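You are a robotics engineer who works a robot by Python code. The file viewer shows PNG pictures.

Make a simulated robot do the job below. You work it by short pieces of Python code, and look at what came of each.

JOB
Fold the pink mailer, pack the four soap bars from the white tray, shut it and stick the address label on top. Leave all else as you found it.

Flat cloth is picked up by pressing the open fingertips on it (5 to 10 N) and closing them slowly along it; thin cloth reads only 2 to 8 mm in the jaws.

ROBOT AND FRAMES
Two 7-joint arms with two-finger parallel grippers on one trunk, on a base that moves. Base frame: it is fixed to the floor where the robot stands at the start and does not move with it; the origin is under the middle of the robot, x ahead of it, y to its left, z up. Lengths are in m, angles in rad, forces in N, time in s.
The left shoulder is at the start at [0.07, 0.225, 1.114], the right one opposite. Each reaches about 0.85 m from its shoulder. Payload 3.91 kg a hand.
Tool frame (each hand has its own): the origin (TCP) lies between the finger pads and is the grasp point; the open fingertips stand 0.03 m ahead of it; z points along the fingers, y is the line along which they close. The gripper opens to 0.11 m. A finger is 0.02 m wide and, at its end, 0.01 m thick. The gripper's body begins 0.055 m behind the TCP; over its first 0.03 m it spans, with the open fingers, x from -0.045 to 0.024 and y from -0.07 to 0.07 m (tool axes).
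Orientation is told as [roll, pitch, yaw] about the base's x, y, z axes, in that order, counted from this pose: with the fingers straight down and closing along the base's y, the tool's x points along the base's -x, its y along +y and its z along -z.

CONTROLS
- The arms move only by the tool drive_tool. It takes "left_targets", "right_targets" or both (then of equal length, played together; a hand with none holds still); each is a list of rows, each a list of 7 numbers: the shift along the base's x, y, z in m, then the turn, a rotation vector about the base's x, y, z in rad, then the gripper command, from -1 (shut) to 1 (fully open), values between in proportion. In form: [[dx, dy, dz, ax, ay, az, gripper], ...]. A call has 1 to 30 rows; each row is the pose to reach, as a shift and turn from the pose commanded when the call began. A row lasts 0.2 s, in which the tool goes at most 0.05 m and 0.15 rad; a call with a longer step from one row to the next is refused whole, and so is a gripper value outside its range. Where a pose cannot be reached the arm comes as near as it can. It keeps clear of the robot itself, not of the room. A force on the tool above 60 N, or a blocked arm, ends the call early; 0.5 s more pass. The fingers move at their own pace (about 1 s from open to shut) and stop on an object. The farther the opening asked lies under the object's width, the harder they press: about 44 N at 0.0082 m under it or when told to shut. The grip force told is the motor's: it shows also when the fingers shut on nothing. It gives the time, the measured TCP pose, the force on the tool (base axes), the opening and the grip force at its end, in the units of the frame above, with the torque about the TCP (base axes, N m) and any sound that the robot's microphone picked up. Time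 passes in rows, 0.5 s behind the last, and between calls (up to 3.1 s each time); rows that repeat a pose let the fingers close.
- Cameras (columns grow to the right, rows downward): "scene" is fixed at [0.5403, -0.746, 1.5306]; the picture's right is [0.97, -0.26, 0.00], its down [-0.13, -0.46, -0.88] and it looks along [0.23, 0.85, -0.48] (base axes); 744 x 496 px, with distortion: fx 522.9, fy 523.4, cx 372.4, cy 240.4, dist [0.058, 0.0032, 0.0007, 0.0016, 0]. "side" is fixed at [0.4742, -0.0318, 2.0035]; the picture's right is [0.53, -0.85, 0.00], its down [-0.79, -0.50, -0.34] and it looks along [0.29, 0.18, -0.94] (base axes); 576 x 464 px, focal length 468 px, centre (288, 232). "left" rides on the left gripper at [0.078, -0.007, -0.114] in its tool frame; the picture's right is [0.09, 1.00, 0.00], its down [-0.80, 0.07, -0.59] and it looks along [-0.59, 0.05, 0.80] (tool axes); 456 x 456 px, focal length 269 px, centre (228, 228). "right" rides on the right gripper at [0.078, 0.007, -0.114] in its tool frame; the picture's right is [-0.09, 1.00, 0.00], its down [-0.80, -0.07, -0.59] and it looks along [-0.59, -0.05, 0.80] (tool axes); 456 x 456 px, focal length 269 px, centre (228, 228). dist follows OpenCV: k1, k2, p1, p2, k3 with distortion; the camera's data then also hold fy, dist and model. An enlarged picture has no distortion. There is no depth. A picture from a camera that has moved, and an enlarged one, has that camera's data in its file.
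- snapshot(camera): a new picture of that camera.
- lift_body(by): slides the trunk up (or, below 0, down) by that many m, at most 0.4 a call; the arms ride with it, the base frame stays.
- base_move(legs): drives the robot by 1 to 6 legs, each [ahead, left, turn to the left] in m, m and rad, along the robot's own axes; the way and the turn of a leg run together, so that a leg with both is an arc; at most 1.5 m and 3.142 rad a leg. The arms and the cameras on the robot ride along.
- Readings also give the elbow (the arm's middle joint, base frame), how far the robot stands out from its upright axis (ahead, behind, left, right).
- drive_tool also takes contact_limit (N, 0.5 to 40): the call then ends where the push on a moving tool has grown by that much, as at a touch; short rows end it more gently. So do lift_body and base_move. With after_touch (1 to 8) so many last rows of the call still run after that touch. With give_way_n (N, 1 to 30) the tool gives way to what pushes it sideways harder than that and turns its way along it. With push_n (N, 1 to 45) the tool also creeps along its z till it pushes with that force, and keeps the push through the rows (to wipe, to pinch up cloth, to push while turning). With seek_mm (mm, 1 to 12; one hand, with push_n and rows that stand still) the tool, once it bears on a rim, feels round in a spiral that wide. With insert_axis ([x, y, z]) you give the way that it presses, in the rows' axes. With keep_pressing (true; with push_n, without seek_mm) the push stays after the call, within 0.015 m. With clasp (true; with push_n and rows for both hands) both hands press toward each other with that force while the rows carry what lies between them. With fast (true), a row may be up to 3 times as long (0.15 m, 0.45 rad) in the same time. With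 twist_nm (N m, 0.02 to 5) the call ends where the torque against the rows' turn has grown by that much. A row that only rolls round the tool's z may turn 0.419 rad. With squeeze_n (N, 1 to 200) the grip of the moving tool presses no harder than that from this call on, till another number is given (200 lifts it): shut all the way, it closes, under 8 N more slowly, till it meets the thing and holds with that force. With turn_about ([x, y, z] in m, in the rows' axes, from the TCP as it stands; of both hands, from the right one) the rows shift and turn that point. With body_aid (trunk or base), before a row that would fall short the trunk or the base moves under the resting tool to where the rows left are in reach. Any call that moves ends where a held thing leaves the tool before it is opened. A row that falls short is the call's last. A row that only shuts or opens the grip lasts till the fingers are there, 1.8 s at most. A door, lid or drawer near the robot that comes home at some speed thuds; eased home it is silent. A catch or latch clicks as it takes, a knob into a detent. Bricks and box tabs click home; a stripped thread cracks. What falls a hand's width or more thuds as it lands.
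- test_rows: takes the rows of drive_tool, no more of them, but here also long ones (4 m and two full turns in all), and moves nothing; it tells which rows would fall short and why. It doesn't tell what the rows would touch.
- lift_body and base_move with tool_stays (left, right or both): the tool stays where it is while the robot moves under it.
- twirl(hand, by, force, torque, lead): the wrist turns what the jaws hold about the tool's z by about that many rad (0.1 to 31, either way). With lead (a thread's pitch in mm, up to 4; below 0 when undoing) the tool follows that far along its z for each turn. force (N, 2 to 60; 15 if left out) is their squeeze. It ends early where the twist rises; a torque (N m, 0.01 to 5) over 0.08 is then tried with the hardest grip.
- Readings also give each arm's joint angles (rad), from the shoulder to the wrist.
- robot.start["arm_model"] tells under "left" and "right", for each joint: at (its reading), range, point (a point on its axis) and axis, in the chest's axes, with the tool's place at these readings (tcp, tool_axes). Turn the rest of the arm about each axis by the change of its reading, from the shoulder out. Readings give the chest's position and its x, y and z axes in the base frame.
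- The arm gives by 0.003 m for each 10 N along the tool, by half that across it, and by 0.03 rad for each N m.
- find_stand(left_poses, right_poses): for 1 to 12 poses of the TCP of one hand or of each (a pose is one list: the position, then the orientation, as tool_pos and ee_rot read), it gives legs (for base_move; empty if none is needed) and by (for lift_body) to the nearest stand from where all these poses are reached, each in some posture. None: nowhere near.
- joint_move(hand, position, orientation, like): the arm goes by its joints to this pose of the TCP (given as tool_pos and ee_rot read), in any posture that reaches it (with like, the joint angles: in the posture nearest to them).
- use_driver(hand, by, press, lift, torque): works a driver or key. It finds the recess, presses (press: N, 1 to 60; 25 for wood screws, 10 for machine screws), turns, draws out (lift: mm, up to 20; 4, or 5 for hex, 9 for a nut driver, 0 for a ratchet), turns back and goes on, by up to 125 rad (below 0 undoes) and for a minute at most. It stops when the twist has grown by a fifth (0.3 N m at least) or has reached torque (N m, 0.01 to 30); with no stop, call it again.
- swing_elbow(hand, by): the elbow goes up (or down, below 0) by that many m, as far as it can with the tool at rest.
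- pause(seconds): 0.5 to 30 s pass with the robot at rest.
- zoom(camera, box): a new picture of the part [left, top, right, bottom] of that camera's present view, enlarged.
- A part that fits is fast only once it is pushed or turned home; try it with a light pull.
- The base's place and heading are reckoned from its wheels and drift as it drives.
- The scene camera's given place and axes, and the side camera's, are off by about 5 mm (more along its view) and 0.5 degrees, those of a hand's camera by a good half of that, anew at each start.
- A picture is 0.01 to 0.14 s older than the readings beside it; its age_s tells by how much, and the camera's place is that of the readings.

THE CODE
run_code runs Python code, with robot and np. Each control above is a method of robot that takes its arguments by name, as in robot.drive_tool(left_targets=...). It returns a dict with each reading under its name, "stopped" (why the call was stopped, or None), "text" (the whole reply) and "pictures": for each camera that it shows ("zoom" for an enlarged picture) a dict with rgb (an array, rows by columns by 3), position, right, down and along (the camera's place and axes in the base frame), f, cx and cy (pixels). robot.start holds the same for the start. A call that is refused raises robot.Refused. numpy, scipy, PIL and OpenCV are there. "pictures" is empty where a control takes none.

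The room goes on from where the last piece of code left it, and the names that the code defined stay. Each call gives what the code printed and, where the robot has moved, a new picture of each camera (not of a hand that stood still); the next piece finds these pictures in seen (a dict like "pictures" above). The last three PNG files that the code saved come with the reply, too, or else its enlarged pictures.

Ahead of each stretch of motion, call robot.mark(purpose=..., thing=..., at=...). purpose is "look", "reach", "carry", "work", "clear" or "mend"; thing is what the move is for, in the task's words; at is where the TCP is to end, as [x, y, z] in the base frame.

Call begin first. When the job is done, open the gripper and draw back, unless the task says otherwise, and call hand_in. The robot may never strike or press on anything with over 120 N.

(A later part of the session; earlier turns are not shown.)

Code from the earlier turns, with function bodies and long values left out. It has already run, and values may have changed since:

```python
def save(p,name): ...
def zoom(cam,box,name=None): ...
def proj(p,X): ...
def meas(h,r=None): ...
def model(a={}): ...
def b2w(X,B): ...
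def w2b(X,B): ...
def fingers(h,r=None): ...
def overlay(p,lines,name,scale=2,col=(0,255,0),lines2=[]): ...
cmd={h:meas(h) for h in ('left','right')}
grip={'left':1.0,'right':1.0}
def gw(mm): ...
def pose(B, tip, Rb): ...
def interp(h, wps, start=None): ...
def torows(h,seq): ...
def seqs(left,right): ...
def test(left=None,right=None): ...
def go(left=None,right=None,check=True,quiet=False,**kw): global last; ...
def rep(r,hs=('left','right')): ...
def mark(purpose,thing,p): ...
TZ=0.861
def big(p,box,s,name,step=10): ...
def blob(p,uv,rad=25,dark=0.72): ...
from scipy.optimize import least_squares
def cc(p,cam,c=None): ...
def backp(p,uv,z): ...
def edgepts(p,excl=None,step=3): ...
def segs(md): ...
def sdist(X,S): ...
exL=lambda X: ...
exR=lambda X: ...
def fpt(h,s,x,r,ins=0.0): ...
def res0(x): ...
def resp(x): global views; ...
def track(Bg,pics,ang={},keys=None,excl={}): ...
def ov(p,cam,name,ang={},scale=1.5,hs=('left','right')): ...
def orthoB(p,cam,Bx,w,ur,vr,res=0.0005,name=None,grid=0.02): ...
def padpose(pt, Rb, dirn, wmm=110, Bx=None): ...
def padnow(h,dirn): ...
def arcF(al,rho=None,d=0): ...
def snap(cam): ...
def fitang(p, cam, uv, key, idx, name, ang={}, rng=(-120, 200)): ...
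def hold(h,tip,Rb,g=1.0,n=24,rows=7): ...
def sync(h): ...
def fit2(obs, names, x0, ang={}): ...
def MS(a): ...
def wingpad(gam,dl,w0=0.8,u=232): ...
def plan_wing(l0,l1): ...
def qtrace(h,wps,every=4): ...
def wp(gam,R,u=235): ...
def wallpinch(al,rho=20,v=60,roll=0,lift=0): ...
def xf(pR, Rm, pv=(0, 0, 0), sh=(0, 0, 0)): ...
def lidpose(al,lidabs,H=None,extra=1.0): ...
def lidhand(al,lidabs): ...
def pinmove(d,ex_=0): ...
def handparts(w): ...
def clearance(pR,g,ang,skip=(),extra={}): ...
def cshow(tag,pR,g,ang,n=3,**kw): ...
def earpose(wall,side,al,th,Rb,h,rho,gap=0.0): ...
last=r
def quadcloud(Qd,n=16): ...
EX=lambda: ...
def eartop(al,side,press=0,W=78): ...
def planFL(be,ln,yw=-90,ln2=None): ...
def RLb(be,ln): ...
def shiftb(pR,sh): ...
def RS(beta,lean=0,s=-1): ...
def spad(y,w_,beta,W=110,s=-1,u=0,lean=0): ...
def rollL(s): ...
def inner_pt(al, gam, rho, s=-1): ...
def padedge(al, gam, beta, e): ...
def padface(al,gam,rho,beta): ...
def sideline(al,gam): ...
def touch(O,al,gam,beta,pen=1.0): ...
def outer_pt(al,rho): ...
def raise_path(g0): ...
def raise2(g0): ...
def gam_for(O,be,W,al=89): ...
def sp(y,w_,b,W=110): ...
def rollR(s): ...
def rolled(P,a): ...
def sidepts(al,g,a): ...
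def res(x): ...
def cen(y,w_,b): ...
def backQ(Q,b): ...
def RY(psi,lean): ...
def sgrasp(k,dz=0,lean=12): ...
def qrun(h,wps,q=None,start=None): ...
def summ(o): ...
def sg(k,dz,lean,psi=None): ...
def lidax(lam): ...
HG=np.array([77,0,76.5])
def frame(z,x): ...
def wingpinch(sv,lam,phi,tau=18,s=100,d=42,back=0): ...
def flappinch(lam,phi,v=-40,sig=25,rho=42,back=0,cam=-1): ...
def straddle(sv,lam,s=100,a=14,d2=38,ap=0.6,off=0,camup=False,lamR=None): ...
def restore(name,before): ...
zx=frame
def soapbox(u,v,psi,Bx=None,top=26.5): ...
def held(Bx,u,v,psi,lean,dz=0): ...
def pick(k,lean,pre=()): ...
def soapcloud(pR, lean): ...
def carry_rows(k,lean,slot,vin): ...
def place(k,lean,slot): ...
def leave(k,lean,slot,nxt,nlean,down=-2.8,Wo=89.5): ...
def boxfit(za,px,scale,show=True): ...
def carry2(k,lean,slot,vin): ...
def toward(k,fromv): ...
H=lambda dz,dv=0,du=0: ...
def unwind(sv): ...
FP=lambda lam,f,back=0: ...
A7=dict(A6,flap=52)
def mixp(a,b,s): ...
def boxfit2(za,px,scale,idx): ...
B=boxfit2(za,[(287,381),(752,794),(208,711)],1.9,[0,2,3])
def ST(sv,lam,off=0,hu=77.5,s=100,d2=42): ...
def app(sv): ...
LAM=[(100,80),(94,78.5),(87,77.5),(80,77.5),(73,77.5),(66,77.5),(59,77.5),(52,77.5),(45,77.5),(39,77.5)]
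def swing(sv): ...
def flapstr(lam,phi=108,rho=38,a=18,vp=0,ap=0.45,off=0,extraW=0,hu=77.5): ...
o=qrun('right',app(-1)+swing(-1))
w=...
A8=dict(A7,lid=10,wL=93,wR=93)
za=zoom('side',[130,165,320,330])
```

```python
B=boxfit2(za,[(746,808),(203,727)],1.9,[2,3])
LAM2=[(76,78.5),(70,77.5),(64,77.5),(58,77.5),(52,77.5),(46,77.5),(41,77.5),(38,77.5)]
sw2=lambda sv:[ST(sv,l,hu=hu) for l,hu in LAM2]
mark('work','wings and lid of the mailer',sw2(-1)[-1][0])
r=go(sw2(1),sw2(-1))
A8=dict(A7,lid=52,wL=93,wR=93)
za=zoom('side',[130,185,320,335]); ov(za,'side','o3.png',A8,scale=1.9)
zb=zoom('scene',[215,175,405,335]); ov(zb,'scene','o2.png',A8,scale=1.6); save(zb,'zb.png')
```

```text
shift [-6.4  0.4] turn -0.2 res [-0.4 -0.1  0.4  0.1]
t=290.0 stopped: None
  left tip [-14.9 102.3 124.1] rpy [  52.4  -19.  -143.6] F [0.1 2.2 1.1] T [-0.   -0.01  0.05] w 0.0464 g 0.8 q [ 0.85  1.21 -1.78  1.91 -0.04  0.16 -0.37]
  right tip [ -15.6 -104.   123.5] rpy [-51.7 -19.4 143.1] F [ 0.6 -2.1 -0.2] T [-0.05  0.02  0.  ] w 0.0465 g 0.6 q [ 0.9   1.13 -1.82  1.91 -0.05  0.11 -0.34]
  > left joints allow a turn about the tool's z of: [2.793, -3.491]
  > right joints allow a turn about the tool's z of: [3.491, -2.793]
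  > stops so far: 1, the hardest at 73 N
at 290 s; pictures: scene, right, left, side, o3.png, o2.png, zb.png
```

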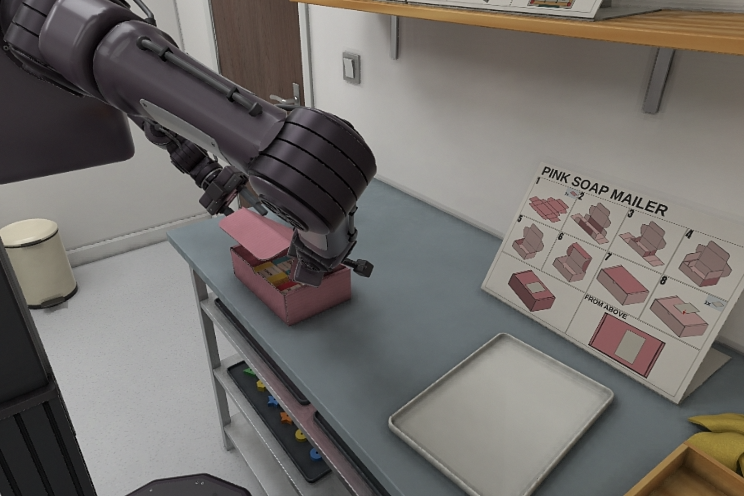

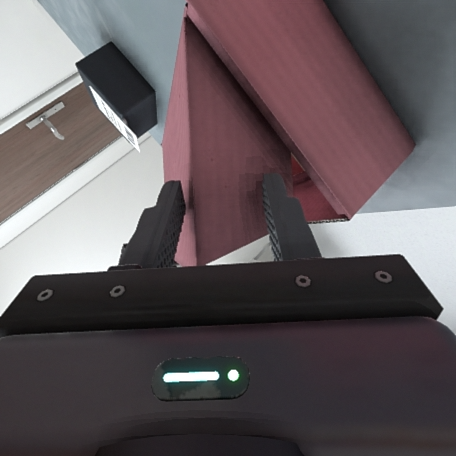

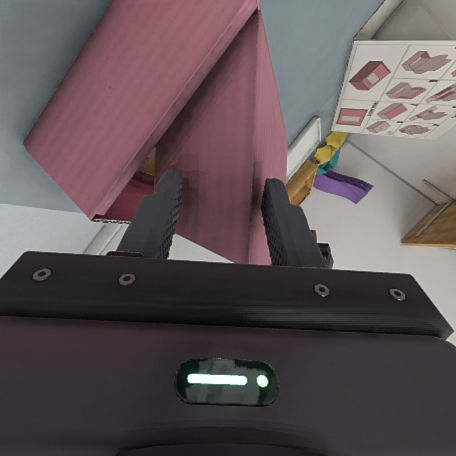

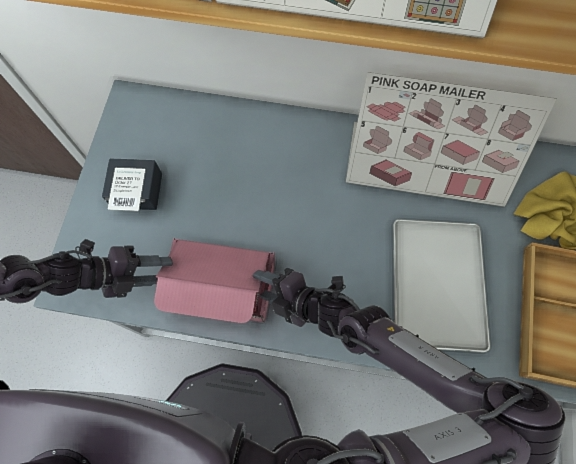

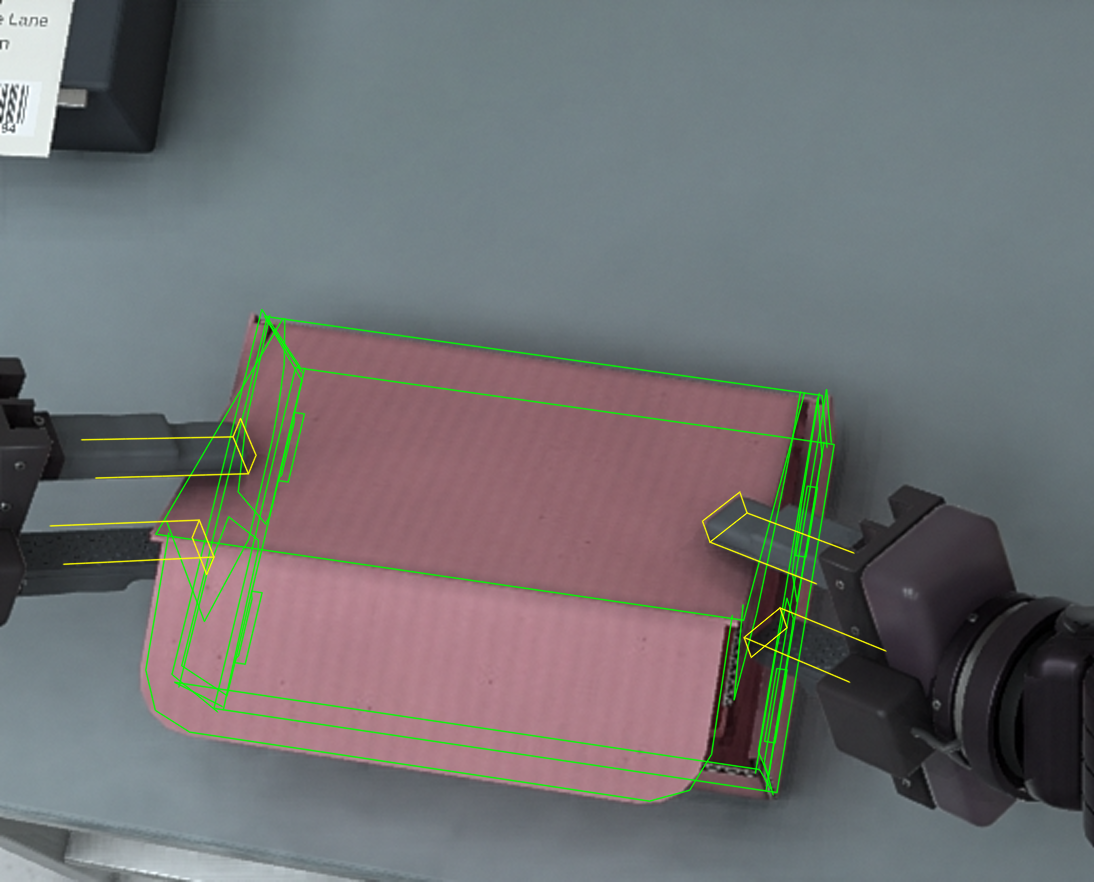

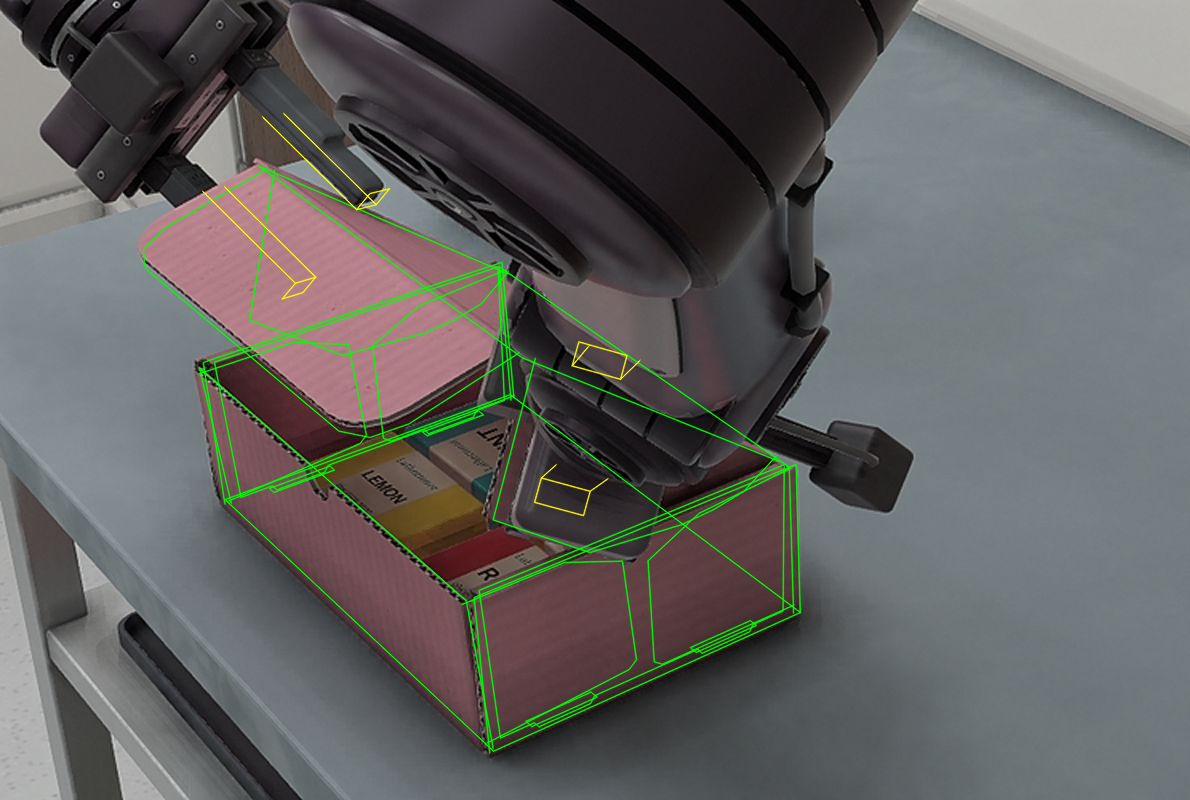

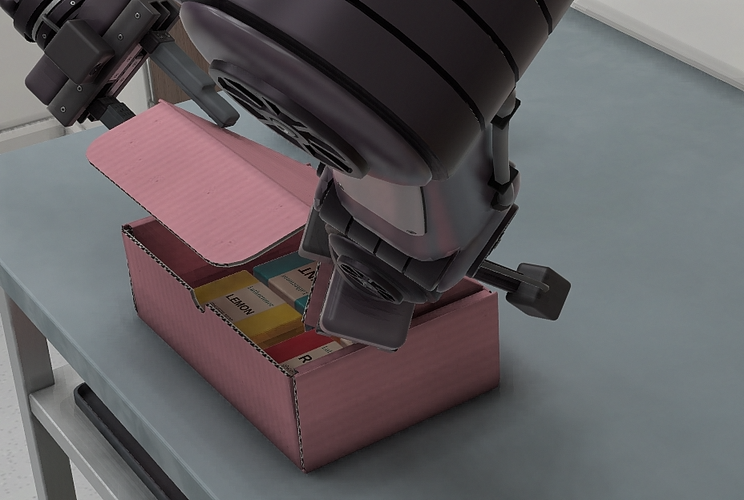

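```python
cmd['left']=meas('left'); cmd['right']=meas('right')
a0=ST(-1,38,off=42); a1=flapstr(38.5,off=72,extraW=14)
Rw=[(*ST(-1,38,off=20)[:2],gw(50)),(*shiftb(a0[:2],(-4,0,6)),gw(54)),(*shiftb(mixp(a0[:2],a1[:2],0.45),(-8,-20,22)),gw(54),0.04),(*a1,0.04)]
print(summ(qrun('right',Rw)),[min((round(float(d)),a,c) for d,a,c in clearance(x[:2],x[2],A8,extra=EX(),skip=('base',)) if c!='table') for x in interp('right',Rw)])
for off in (72,55,40,25,12,0):
    x=flapstr(38.5,off=off,extraW=14*min(1,off/25)); print(off,[(round(float(d)),a,c) for d,a,c in clearance(x[:2],x[2],A8) if c in('flap','lid')][:3], round((x[2]+1)*55,1))
Lw=[(*shiftb(cmd['left'],(0,3,0)),grip['left'])]
mark('reach','front flap of the lid',Rw[-1][0])
r=go(Lw,Rw)
za=zoom('side',[130,185,320,335]); ov(za,'side','o3.png',A8,scale=1.9)
ov(snap('right'),'right','o1.png',A8,scale=1.6,hs=['right'])
```

```text
n 7 maxerr 0.0000 minmargin 0.13 at 6 [ 0.61  0.98 -1.72  2.38  0.36 -0.89 -0.33] end [ 0.61  0.98 -1.72  2.38  0.36 -0.89 -0.33] [(6, 'tip-', 'lid'), (19, 'tip-', 'lid'), (16, 'tip+', 'flap'), (12, 'tip+', 'flap'), (9, 'tip+', 'flap'), (15, 'tip+', 'flap'), (21, 'tip+', 'flap')]
72 [(21, 'tip+', 'flap'), (36, 'fing+', 'flap'), (47, 'tip-', 'flap')] 52.9
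55 [(7, 'tip+', 'flap'), (23, 'fing+', 'flap'), (34, 'tip-', 'flap')] 52.9
40 [(-2, 'tip+', 'flap'), (11, 'fing+', 'flap'), (24, 'tip-', 'flap')] 52.9
25 [(-6, 'tip+', 'flap'), (0, 'fing+', 'flap'), (19, 'tip-', 'lid')] 52.9
12 [(-7, 'fing+', 'flap'), (-2, 'tip+', 'flap'), (10, 'tip-', 'lid')] 45.6
0 [(-7, 'fing+', 'flap'), (1, 'tip-', 'lid'), (5, 'fing-', 'lid')] 38.9
t=292.6 stopped: None
  left tip [-14.2 107.  124.1] rpy [  52.3  -19.3 -143.6] F [0.9 0.7 2.5] T [-0.05 -0.01 -0.01] w 0.0467 g 1.6 q [ 0.85  1.21 -1.78  1.9  -0.04  0.17 -0.37]
  right tip [-75.1 -33.2 202.7] rpy [-43.5 -20.1 108.1] F [ 0.4  0.2 -0.6] T [0.01 0.01 0.02] w 0.0535 g 0.0 q [ 0.74  0.98 -1.86  2.38  0.4  -0.88 -0.27]
  > left joints allow a turn about the tool's z of: [2.793, -3.491]
  > right joints allow a turn about the tool's z of: [4.363, -3.142]
  > stops so far: 1, the hardest at 73 N
at 293 s; pictures: scene, right, left, side, o3.png, o1.png
```

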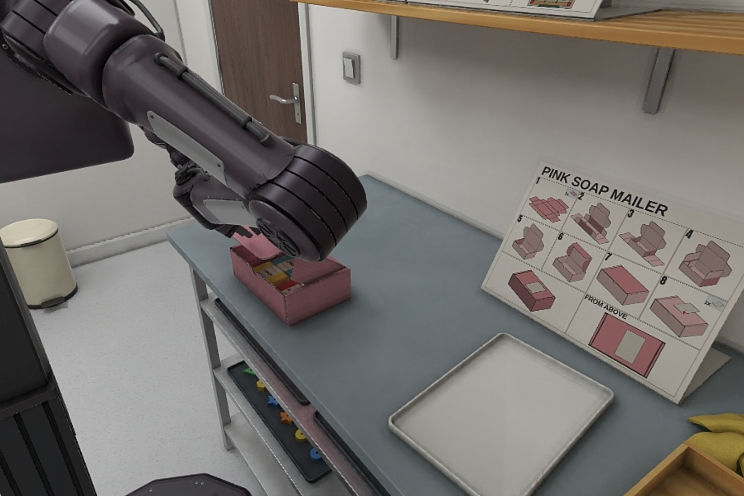

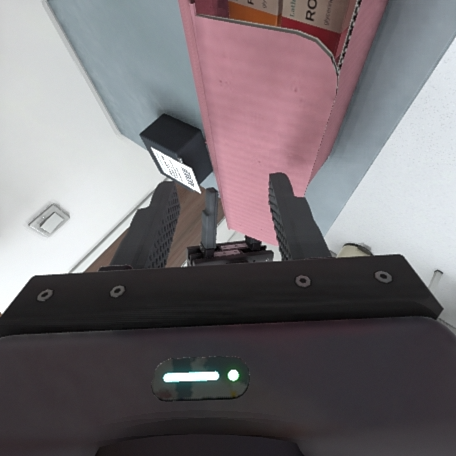

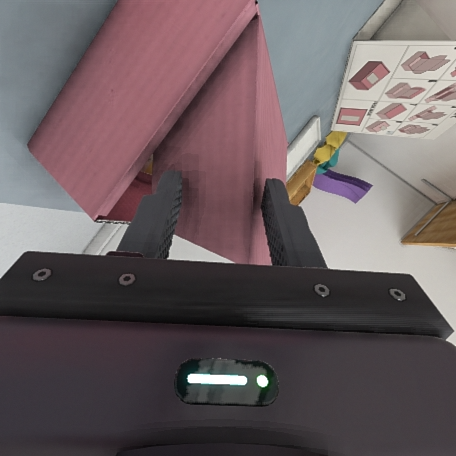

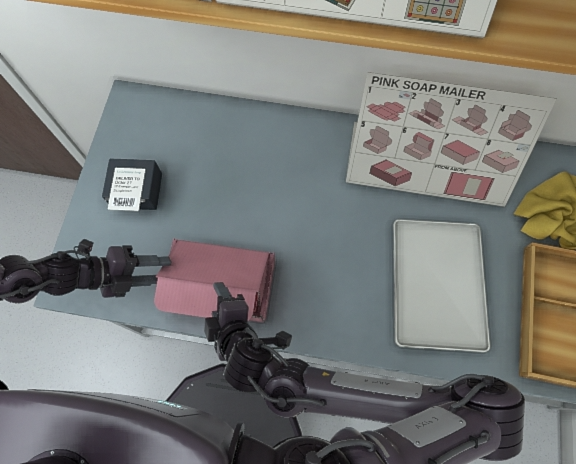

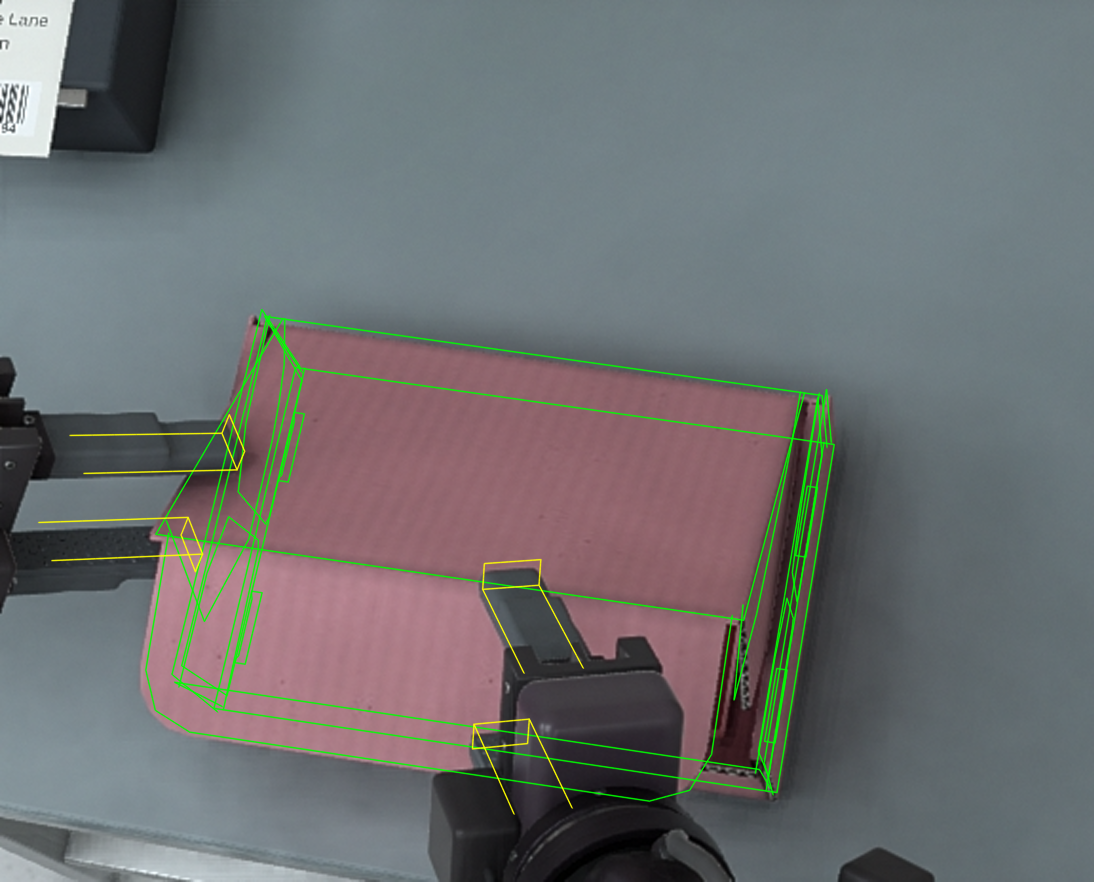

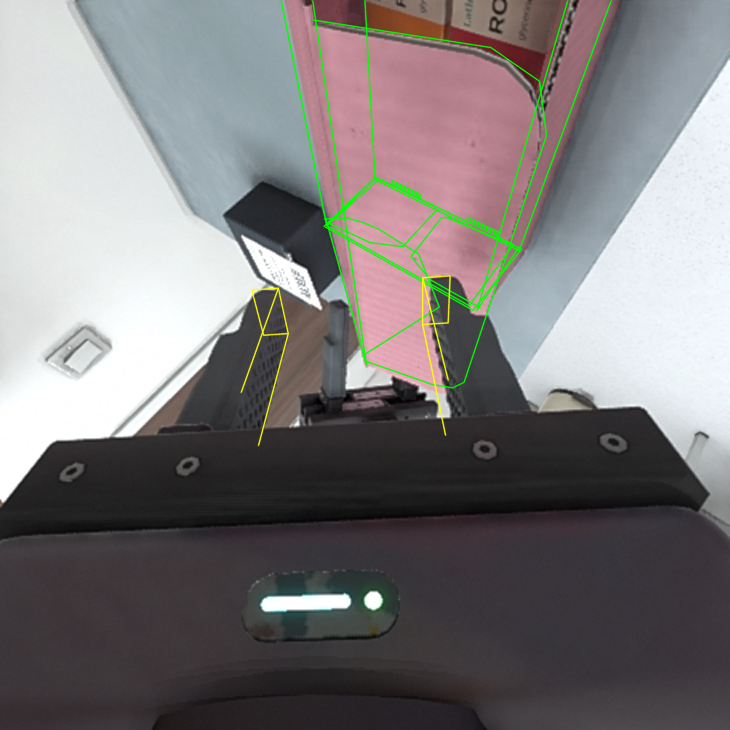

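```python
cmd['right']=meas('right')
def FS(lam,off=0,extraW=0,phi=108,v=-15): return flapstr(lam,phi=phi,off=off,extraW=extraW,vp=v+0.45*off)
Rw=[FS(38.5,55,14.6),FS(38.5,42,14.6),FS(38.5,30,14.6),FS(38.5,19,11),FS(38.5,9,6),FS(38.5,2,0),FS(37,0,0),FS(34.5,0,0),FS(32,0,0)]
print(test(right=Rw))
mark('work','front flap of the lid',Rw[-1][0])
r=go(right=Rw)
A9=dict(A8,lid=58,flap=108,wL=89,wR=89)
za=zoom('side',[130,185,320,335]); ov(za,'side','o3.png',A9,scale=1.9)
zb=zoom('scene',[215,195,385,335]); ov(zb,'scene','o2.png',A9,scale=1.6)
ov(snap('left'),'left','o1.png',A9,scale=1.6,hs=['left'])
```

```text
every row is in reach
t=294.8 stopped: None
  left tip [-15.3 107.3 122.8] rpy [  52.1  -19.3 -143.6] F [-1.8  1.   0.1] T [ 0.09  0.03 -0.07] w 0.0469 g 0.5 q [ 0.84  1.21 -1.78  1.9  -0.04  0.17 -0.37]
  right tip [-49.5 -16.7 137.4] rpy [-49.7 -18.2 110.1] F [-1.6 -0.7  2.1] T [-0.02  0.02 -0.03] w 0.0389 g 0.7 q [ 0.67  0.79 -1.94  2.09  0.65 -0.73 -0.43]
  > right joints allow a turn about the tool's z of: [4.538, -2.967]
  > stops so far: 1, the hardest at 73 N
at 295 s; pictures: scene, right, side, o3.png, o2.png, o1.png
```

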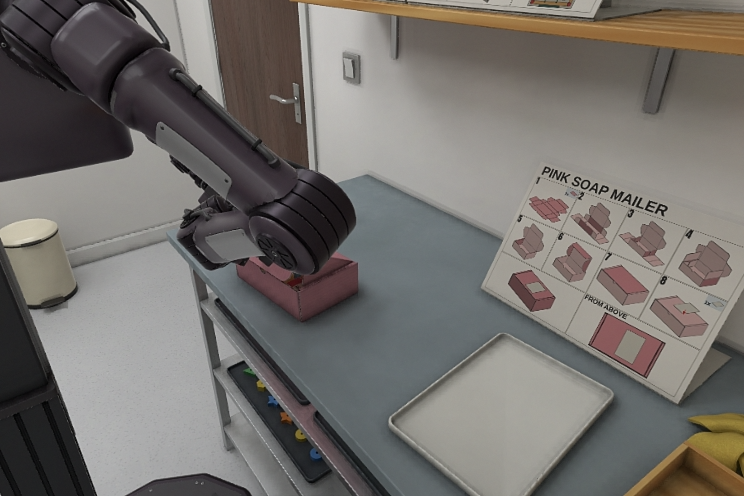

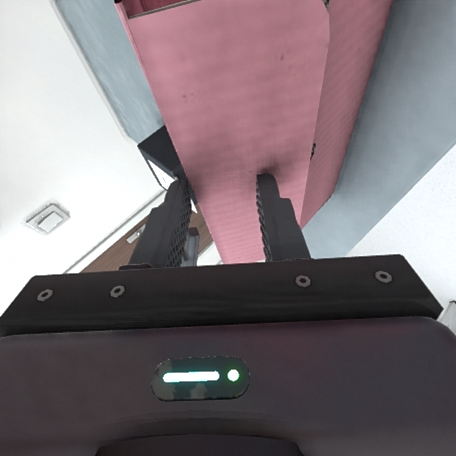

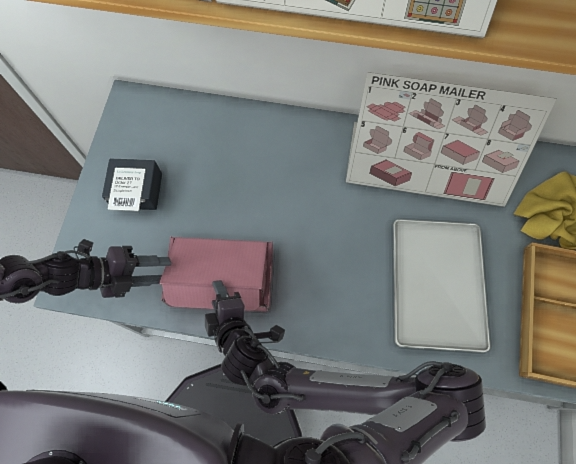

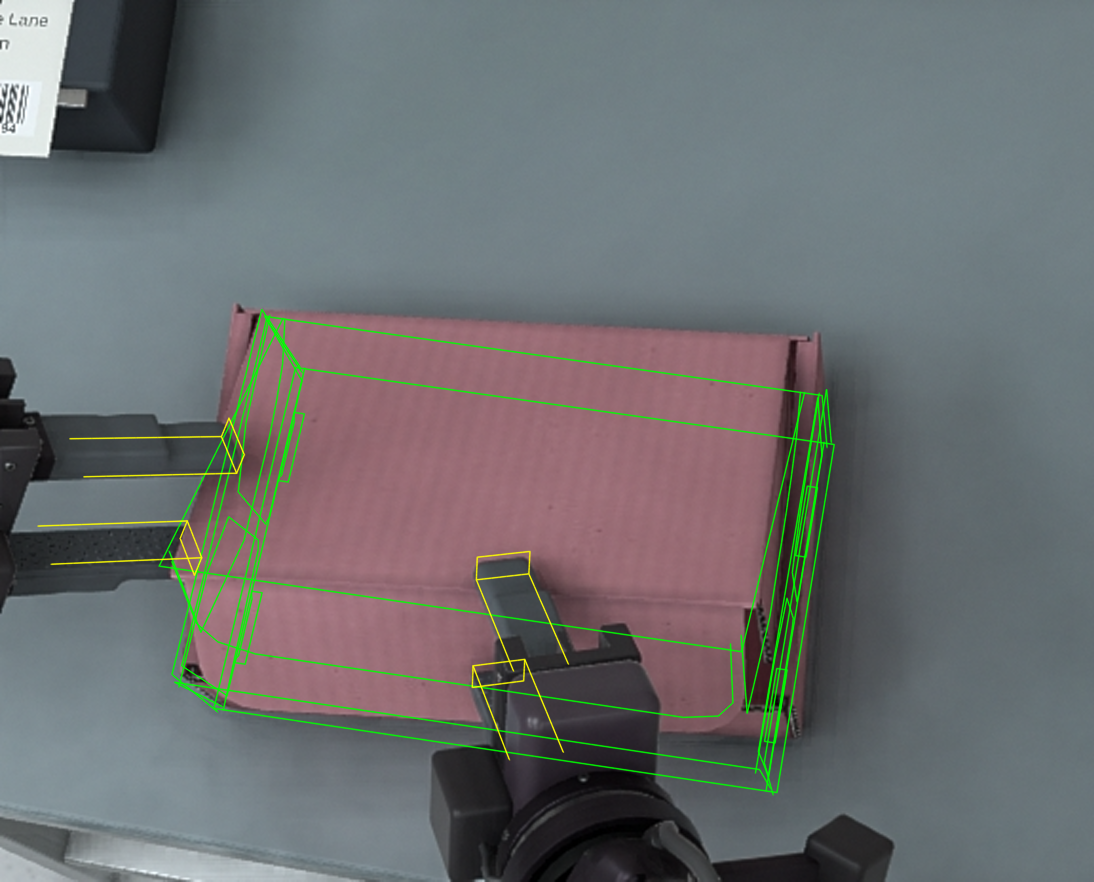

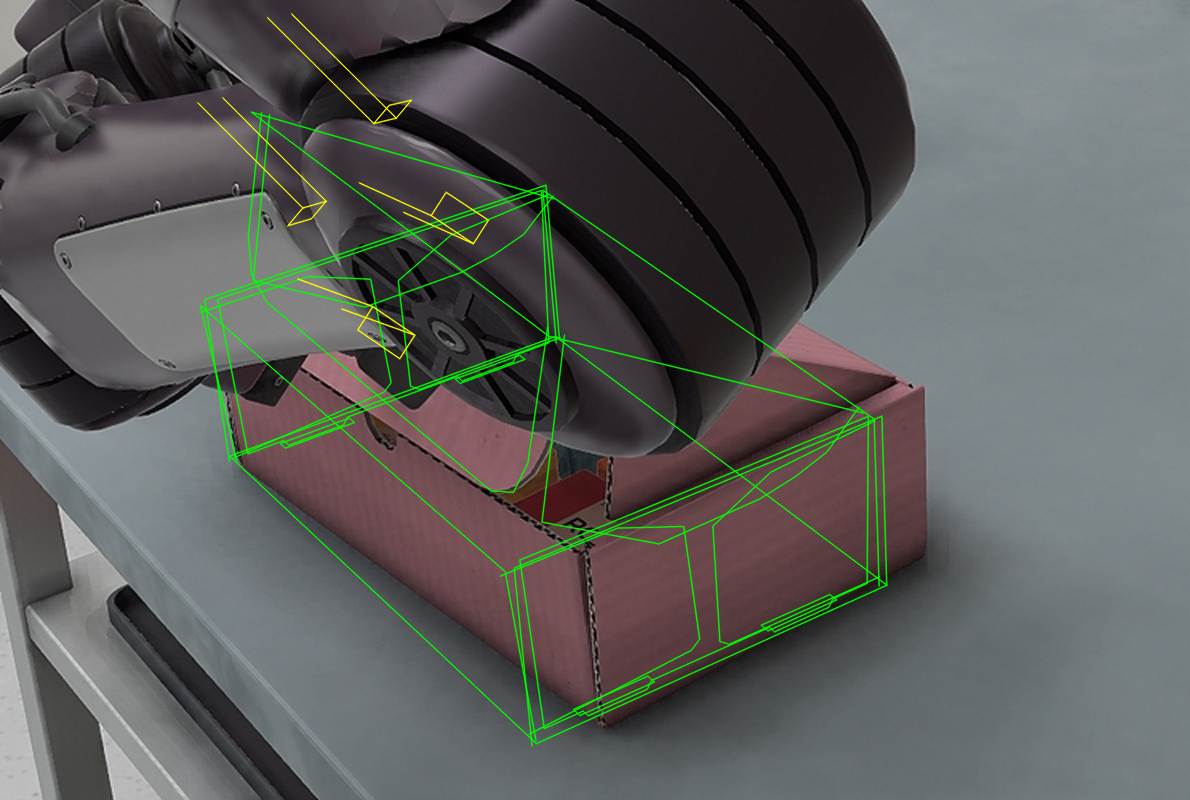

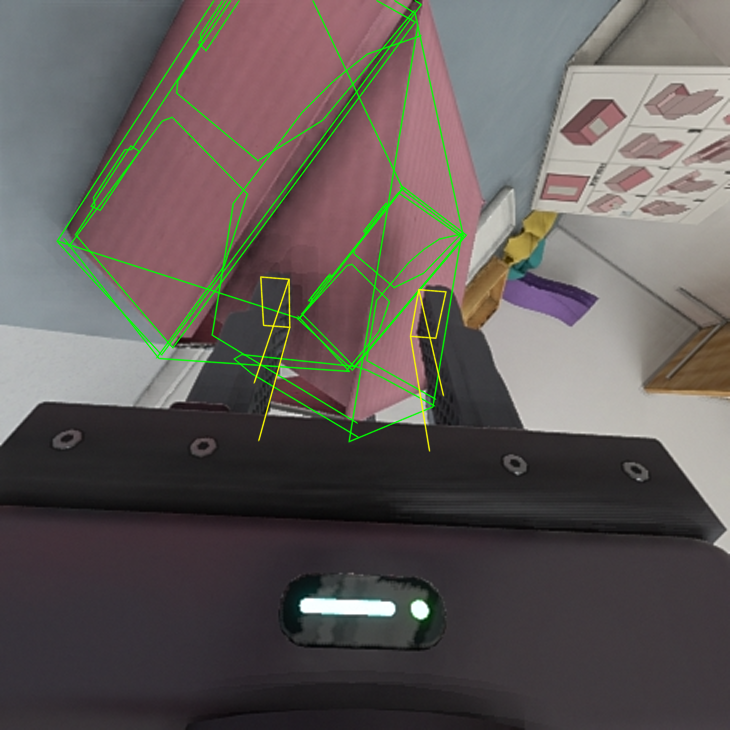

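```python
Bold=B.copy()
B=boxfit2(za,[(241,310),(808,338),(783,708),(189,671)],1.9,[0,1,2,3])
ca=cc(za,'side'); rt=snap('right'); cr=cc(rt,'right')
def lidpts(lam,phi,bk):
    Ms=MS({'B':bk,'lid':180-bk-lam,'flap':phi})
    return np.array([(Ms['lid']@[303,110.5,0,1])[:3],(Ms['lid']@[303,-110.5,0,1])[:3],(Ms['flap']@[374,70,0,1])[:3],(Ms['flap']@[374,-70,0,1])[:3]])
for lam in (28,30,32,34):
    for phi in (80,86,92): print(lam,phi,(proj(ca,b2w(lidpts(lam,phi,90),B))*1.9).round(0).tolist())
rep(last)
```

```text
shift [13.  3.] turn 5.29 res [ 1.8 -0.3 -0.8  0.4 -1.5 -1.2  0.6  1.3]
28 80 [[170.0, 573.0], [756.0, 605.0], [293.0, 728.0], [651.0, 748.0]]
28 86 [[170.0, 573.0], [756.0, 605.0], [297.0, 715.0], [653.0, 735.0]]
28 92 [[170.0, 573.0], [756.0, 605.0], [301.0, 701.0], [655.0, 720.0]]
30 80 [[168.0, 564.0], [756.0, 595.0], [290.0, 724.0], [650.0, 743.0]]
30 86 [[168.0, 564.0], [756.0, 595.0], [294.0, 711.0], [652.0, 731.0]]
30 92 [[168.0, 564.0], [756.0, 595.0], [298.0, 697.0], [654.0, 717.0]]
32 80 [[166.0, 554.0], [756.0, 585.0], [286.0, 718.0], [648.0, 738.0]]
32 86 [[166.0, 554.0], [756.0, 585.0], [291.0, 706.0], [651.0, 726.0]]
32 92 [[166.0, 554.0], [756.0, 585.0], [296.0, 693.0], [653.0, 712.0]]
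34 80 [[164.0, 543.0], [756.0, 575.0], [283.0, 712.0], [647.0, 732.0]]
34 86 [[164.0, 543.0], [756.0, 575.0], [288.0, 701.0], [650.0, 721.0]]
34 92 [[164.0, 543.0], [756.0, 575.0], [293.0, 688.0], [652.0, 707.0]]
t=294.8 stopped: None
  left tip [-18.5 106.5 122.8] rpy [  52.1  -19.3 -148.9] F [-1.7  1.2  0.1] T [ 0.09  0.02 -0.07] w 0.0469 g 0.5 q [ 0.84  1.21 -1.78  1.9  -0.04  0.17 -0.37]
  right tip [-64.  -13.8 137.4] rpy [-49.7 -18.2 104.8] F [-1.7 -0.6  2.1] T [-0.02  0.02 -0.03] w 0.0389 g 0.7 q [ 0.67  0.79 -1.94  2.09  0.65 -0.73 -0.43]
  > right joints allow a turn about the tool's z of: [4.538, -2.967]
  > stops so far: 1, the hardest at 73 N
at 295 s; pictures: none, as the robot has not moved
```

```python
def tipcorners(pR,W):
    out={}
    for s in (1,-1):
        out[s]=w2b(pR[0]+np.array([(x,s*(W/2+t),28.6) for x in (8.5,-8.5) for t in (0.7,9.5)])@pR[1].T/1000,B)
    return out
cmd['left']=meas('left'); T=tipcorners(cmd['left'],46.9)
for s in T: print(s,T[s].round(1).tolist())
allc=np.vstack(list(T.values())); low=allc[np.argmin(allc[:,2])]; print('lowest',low.round(1))
dv=117.5-low[1]; dw=79-low[2]
tgt=shiftb(cmd['left'],(0,dv,dw)); A9.update(lid=62,flap=87)
cshow('at rim',tgt,gw(46.9),A9,n=6)
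```

```text
1 [[1.1, 102.3, 138.8], [5.8, 98.8, 145.3], [-12.7, 94.0, 144.4], [-7.9, 90.5, 151.0]]
-1 [[-25.0, 121.2, 102.8], [-29.8, 124.6, 96.3], [-38.8, 112.9, 108.4], [-43.5, 116.3, 101.9]]
lowest [-29.8 124.6  96.3]
at rim [(-5, 'tip-', 'wL'), (0, 'tip-', 'iL'), (0, 'tip+', 'lid'), (1, 'tip-', 'oL'), (4, 'tip-', 'eFL'), (8, 'tip+', 'wL')]
at 295 s; pictures: none, as the robot has not moved
```

```python
p,R=cmd['left']; base=(p+0.0056*R[:,1],R)
Lw=[(*shiftb(base,(0,dv*0.7,dw*0.4)),gw(58)),(*shiftb(base,(0,dv,dw+5)),gw(58))]
mark('mend','left rim of the mailer (hold down)',shiftb(base,(0,dv,dw))[0])
r=go(left=Lw,quiet=True)
r=go(left=[(*shiftb(base,(0,dv,dw+5-d)),gw(58)) for d in (3,6,8,10,12)],contact_limit=20)
T=tipcorners(meas('left'),last['left_gripper_width']*1000); print(T[-1].round(1))
za=zoom('side',[130,185,320,335]); ov(za,'side','o3.png',A9,scale=1.9); zoom('left',[60,100,300,300],'zl.png')
```

```text
t=297.1 stopped: None
  left tip [-15.4  97.3 106.9] rpy [  52.4  -19.8 -149.2] F [-1.1  2.7 10.2] T [ 0.03  0.16 -0.04] w 0.0569 g 0.1 q [ 0.82  1.14 -1.78  1.83 -0.02  0.18 -0.37]
  right tip [-66.2 -14.  136.5] rpy [-49.7 -18.1 104.7] F [-1.2 -1.1  2.1] T [-0.05  0.07 -0.02] w 0.0388 g 0.2 q [ 0.67  0.79 -1.94  2.08  0.65 -0.73 -0.43]
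  > left joints allow a turn about the tool's z of: [2.793, -3.491]
  > stops so far: 1, the hardest at 73 N
[[-24.6 113.7  83.1]
 [-29.4 117.1  76.5]
 [-38.4 105.5  88.8]
 [-43.1 108.9  82.3]]
at 297 s; pictures: scene, left, side, o3.png, zl.png
```

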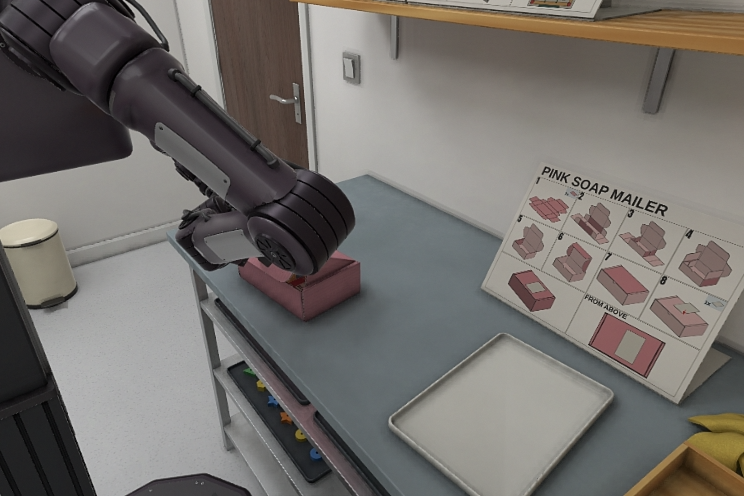

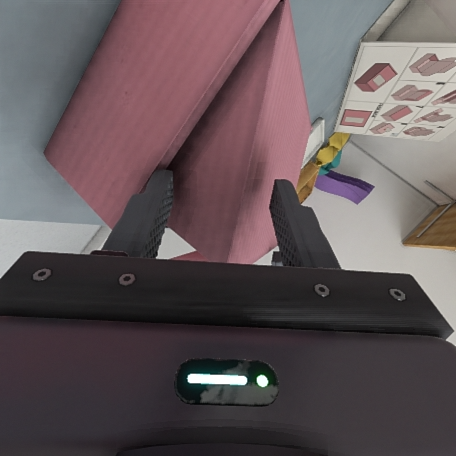

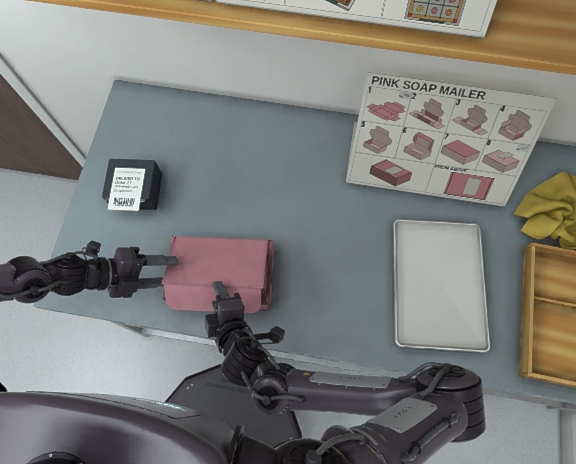

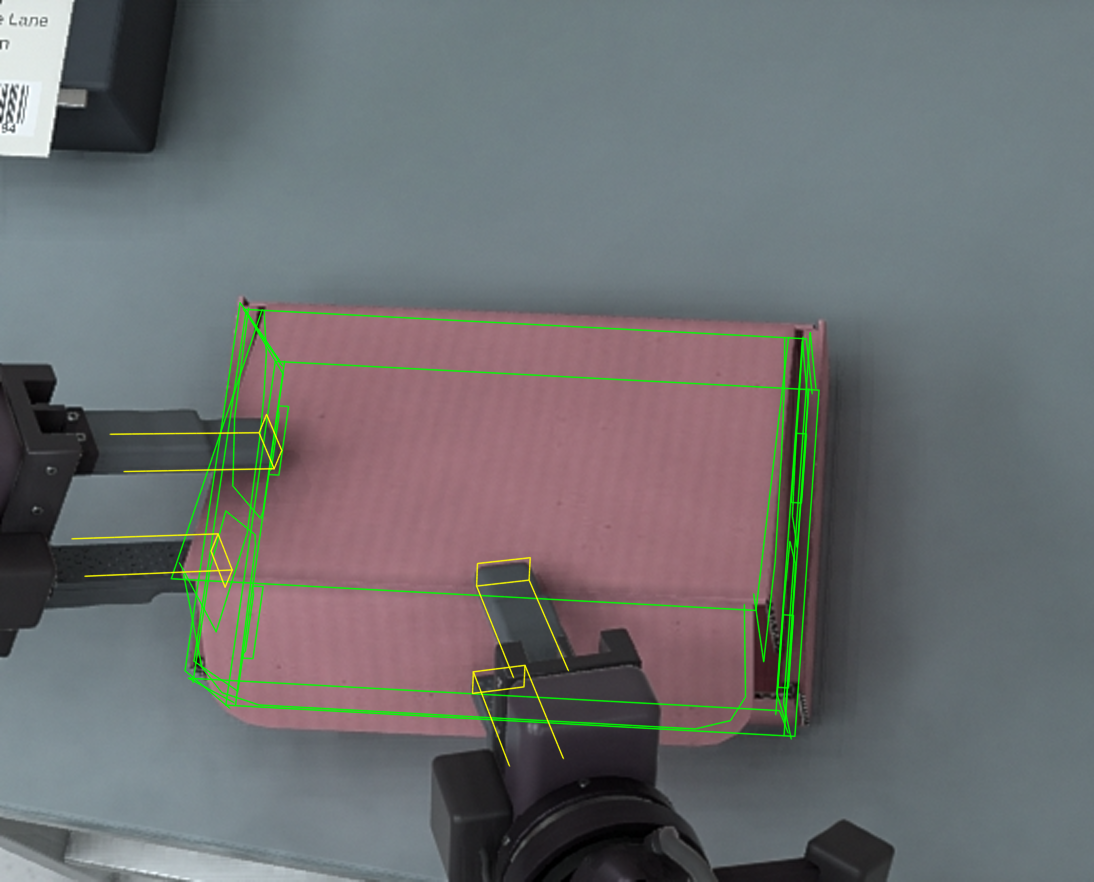

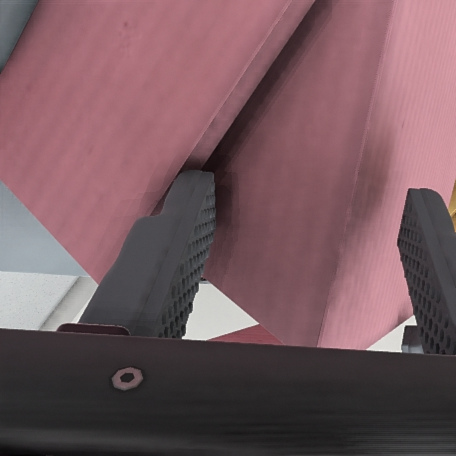

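```python
r=go(left=[(*shiftb(cmd['left'],(0,-0.4*d/4,-d)),gw(58)) for d in (2,4.5)])
za=zoom('side',[130,185,320,335],'za.png'); zb=zoom('scene',[215,225,385,335],'zb.png')
```

```text
t=297.8 stopped: None
  left tip [-16.1  94.8 106.8] rpy [  52.7  -19.7 -148.7] F [-3.1  3.5 18.6] T [ 0.06  0.31 -0.08] w 0.0565 g 0.1 q [ 0.81  1.14 -1.78  1.83 -0.01  0.18 -0.37]
  right tip [-66.1 -14.4 135.5] rpy [-49.7 -18.1 104.7] F [-0.8 -0.6  2.4] T [-0.06  0.02 -0.01] w 0.0387 g 0.1 q [ 0.67  0.79 -1.94  2.08  0.65 -0.73 -0.42]
  > left joints allow a turn about the tool's z of: [2.793, -3.491]
  > stops so far: 1, the hardest at 73 N
at 298 s; pictures: scene, side, za.png, zb.png
```

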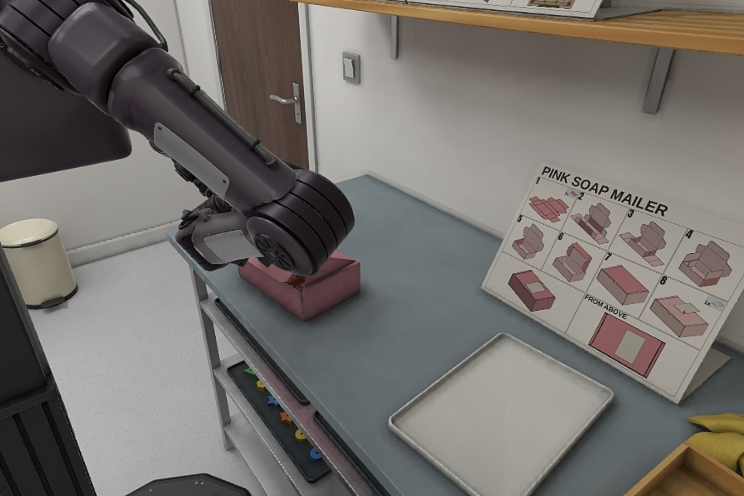

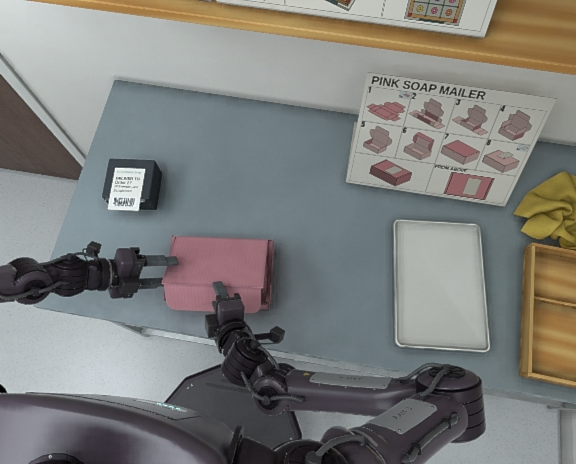

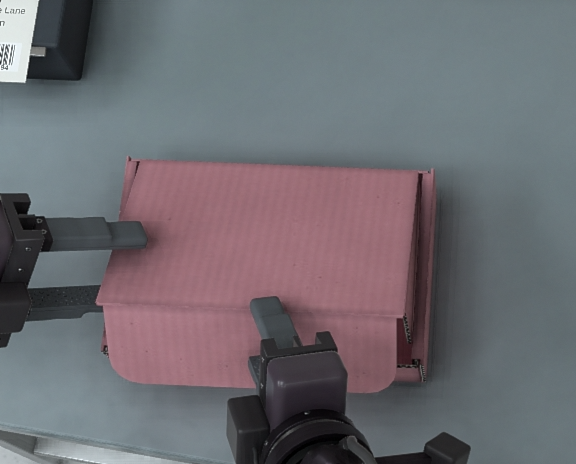

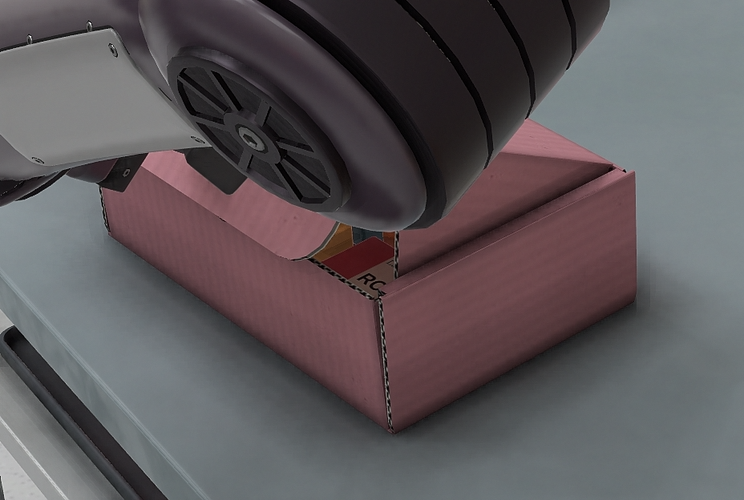

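```python
B=boxfit2(za,[(131,159),(428,172),(416,365),(104,350)],1.0,[0,1,2,3])
ca=cc(za,'side'); cb=cc(zb,'scene')
def resid(x):
    P=b2w(lidpts(x[0],x[1],x[2]),B); q=proj(ca,P)
    e=np.array([(135,382),(370,391)]); d=e[1]-e[0]; n=np.array([-d[1],d[0]])/np.linalg.norm(d)
    return np.r_[(q[:2]-[(96,303),(405,316)]).ravel(),(q[2:]-e[0])@n,(x[2]-89)*0.5]
s_=least_squares(resid,[28,78,89]); print(s_.x.round(1),s_.fun.round(1)); print(lidpts(*s_.x).round(1))
A9.update(B=s_.x[2],lid=180-s_.x[2]-s_.x[0],flap=s_.x[1])
ov(zb,'scene','o2.png',A9,scale=1.6)
T=tipcorners(meas('right'),38.7); es,en=lidax(s_.x[0])
for s in T: print(s,T[s].round(1).tolist(),'s,n:',np.c_[(T[s]-HG)@es,(T[s]-HG)@en].round(1).tolist())
T=tipcorners(meas('left'),56.5)
for s in T: print('L',s,T[s].round(1).tolist(),'s,n:',np.c_[(T[s]-HG)@es,(T[s]-HG)@en].round(1).tolist())
for lam,phi in ((28,108),(26,108),(24,108),(21,108)):
    x=FS(lam); T=tipcorners(x[:2],38.9); print(lam,lidpts(lam,phi,90)[2].round(1),'lower finger',T[1].round(1).tolist())
```

```text
shift [ 4.3 -2.5] turn 0.45 res [ 0.6 -0.1 -0.7  0.2 -0.8 -0.2  0.8  0.2]
[25.  77.6 88.8] [ 0.4 -0.6 -2.2  0.6 -0.8  0.8 -0.1]
[[ -57.6  110.5  141.7]
 [ -57.6 -110.5  141.7]
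 [-102.5   70.    84.8]
 [-102.5  -70.    84.8]]
1 [[-83.2, -18.3, 119.2], [-89.3, -17.7, 112.9], [-87.2, -2.6, 124.5], [-93.2, -2.0, 118.1]] s,n: [[163.3, 29.0], [166.0, 37.3], [169.1, 25.9], [171.9, 34.2]]
-1 [[-55.7, -21.1, 148.3], [-49.7, -21.7, 154.7], [-59.7, -5.4, 153.6], [-53.7, -6.1, 160.0]] s,n: [[150.6, -9.0], [147.9, -17.3], [156.5, -12.1], [153.7, -20.4]]
L 1 [[2.5, 91.6, 126.4], [7.3, 88.2, 133.0], [-11.2, 83.4, 132.1], [-6.5, 80.0, 138.7]] s,n: [[88.6, -13.7], [87.1, -21.7], [103.5, -13.1], [101.9, -21.1]]
L -1 [[-28.8, 113.7, 83.0], [-33.6, 117.1, 76.4], [-42.5, 105.5, 88.8], [-47.3, 108.9, 82.2]] s,n: [[98.6, 38.8], [100.2, 46.8], [113.5, 39.4], [115.0, 47.4]]
28 [-70.1  70.   77.7] lower finger [[-63.7, -24.1, 109.2], [-69.3, -24.1, 102.4], [-69.6, -8.9, 114.0], [-75.2, -8.9, 107.2]]
26 [-70.1  70.   72.6] lower finger [[-64.8, -24.1, 104.2], [-70.1, -24.1, 97.2], [-70.9, -8.9, 108.9], [-76.2, -8.9, 101.9]]
24 [-69.9  70.   67.5] lower finger [[-65.7, -24.1, 99.2], [-70.8, -24.1, 92.1], [-71.9, -8.9, 103.7], [-77.0, -8.9, 96.5]]
21 [-69.2  70.   59.8] lower finger [[-66.7, -24.1, 91.7], [-71.4, -24.1, 84.3], [-73.1, -8.9, 95.8], [-77.8, -8.9, 88.4]]
at 298 s; pictures: o2.png
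```

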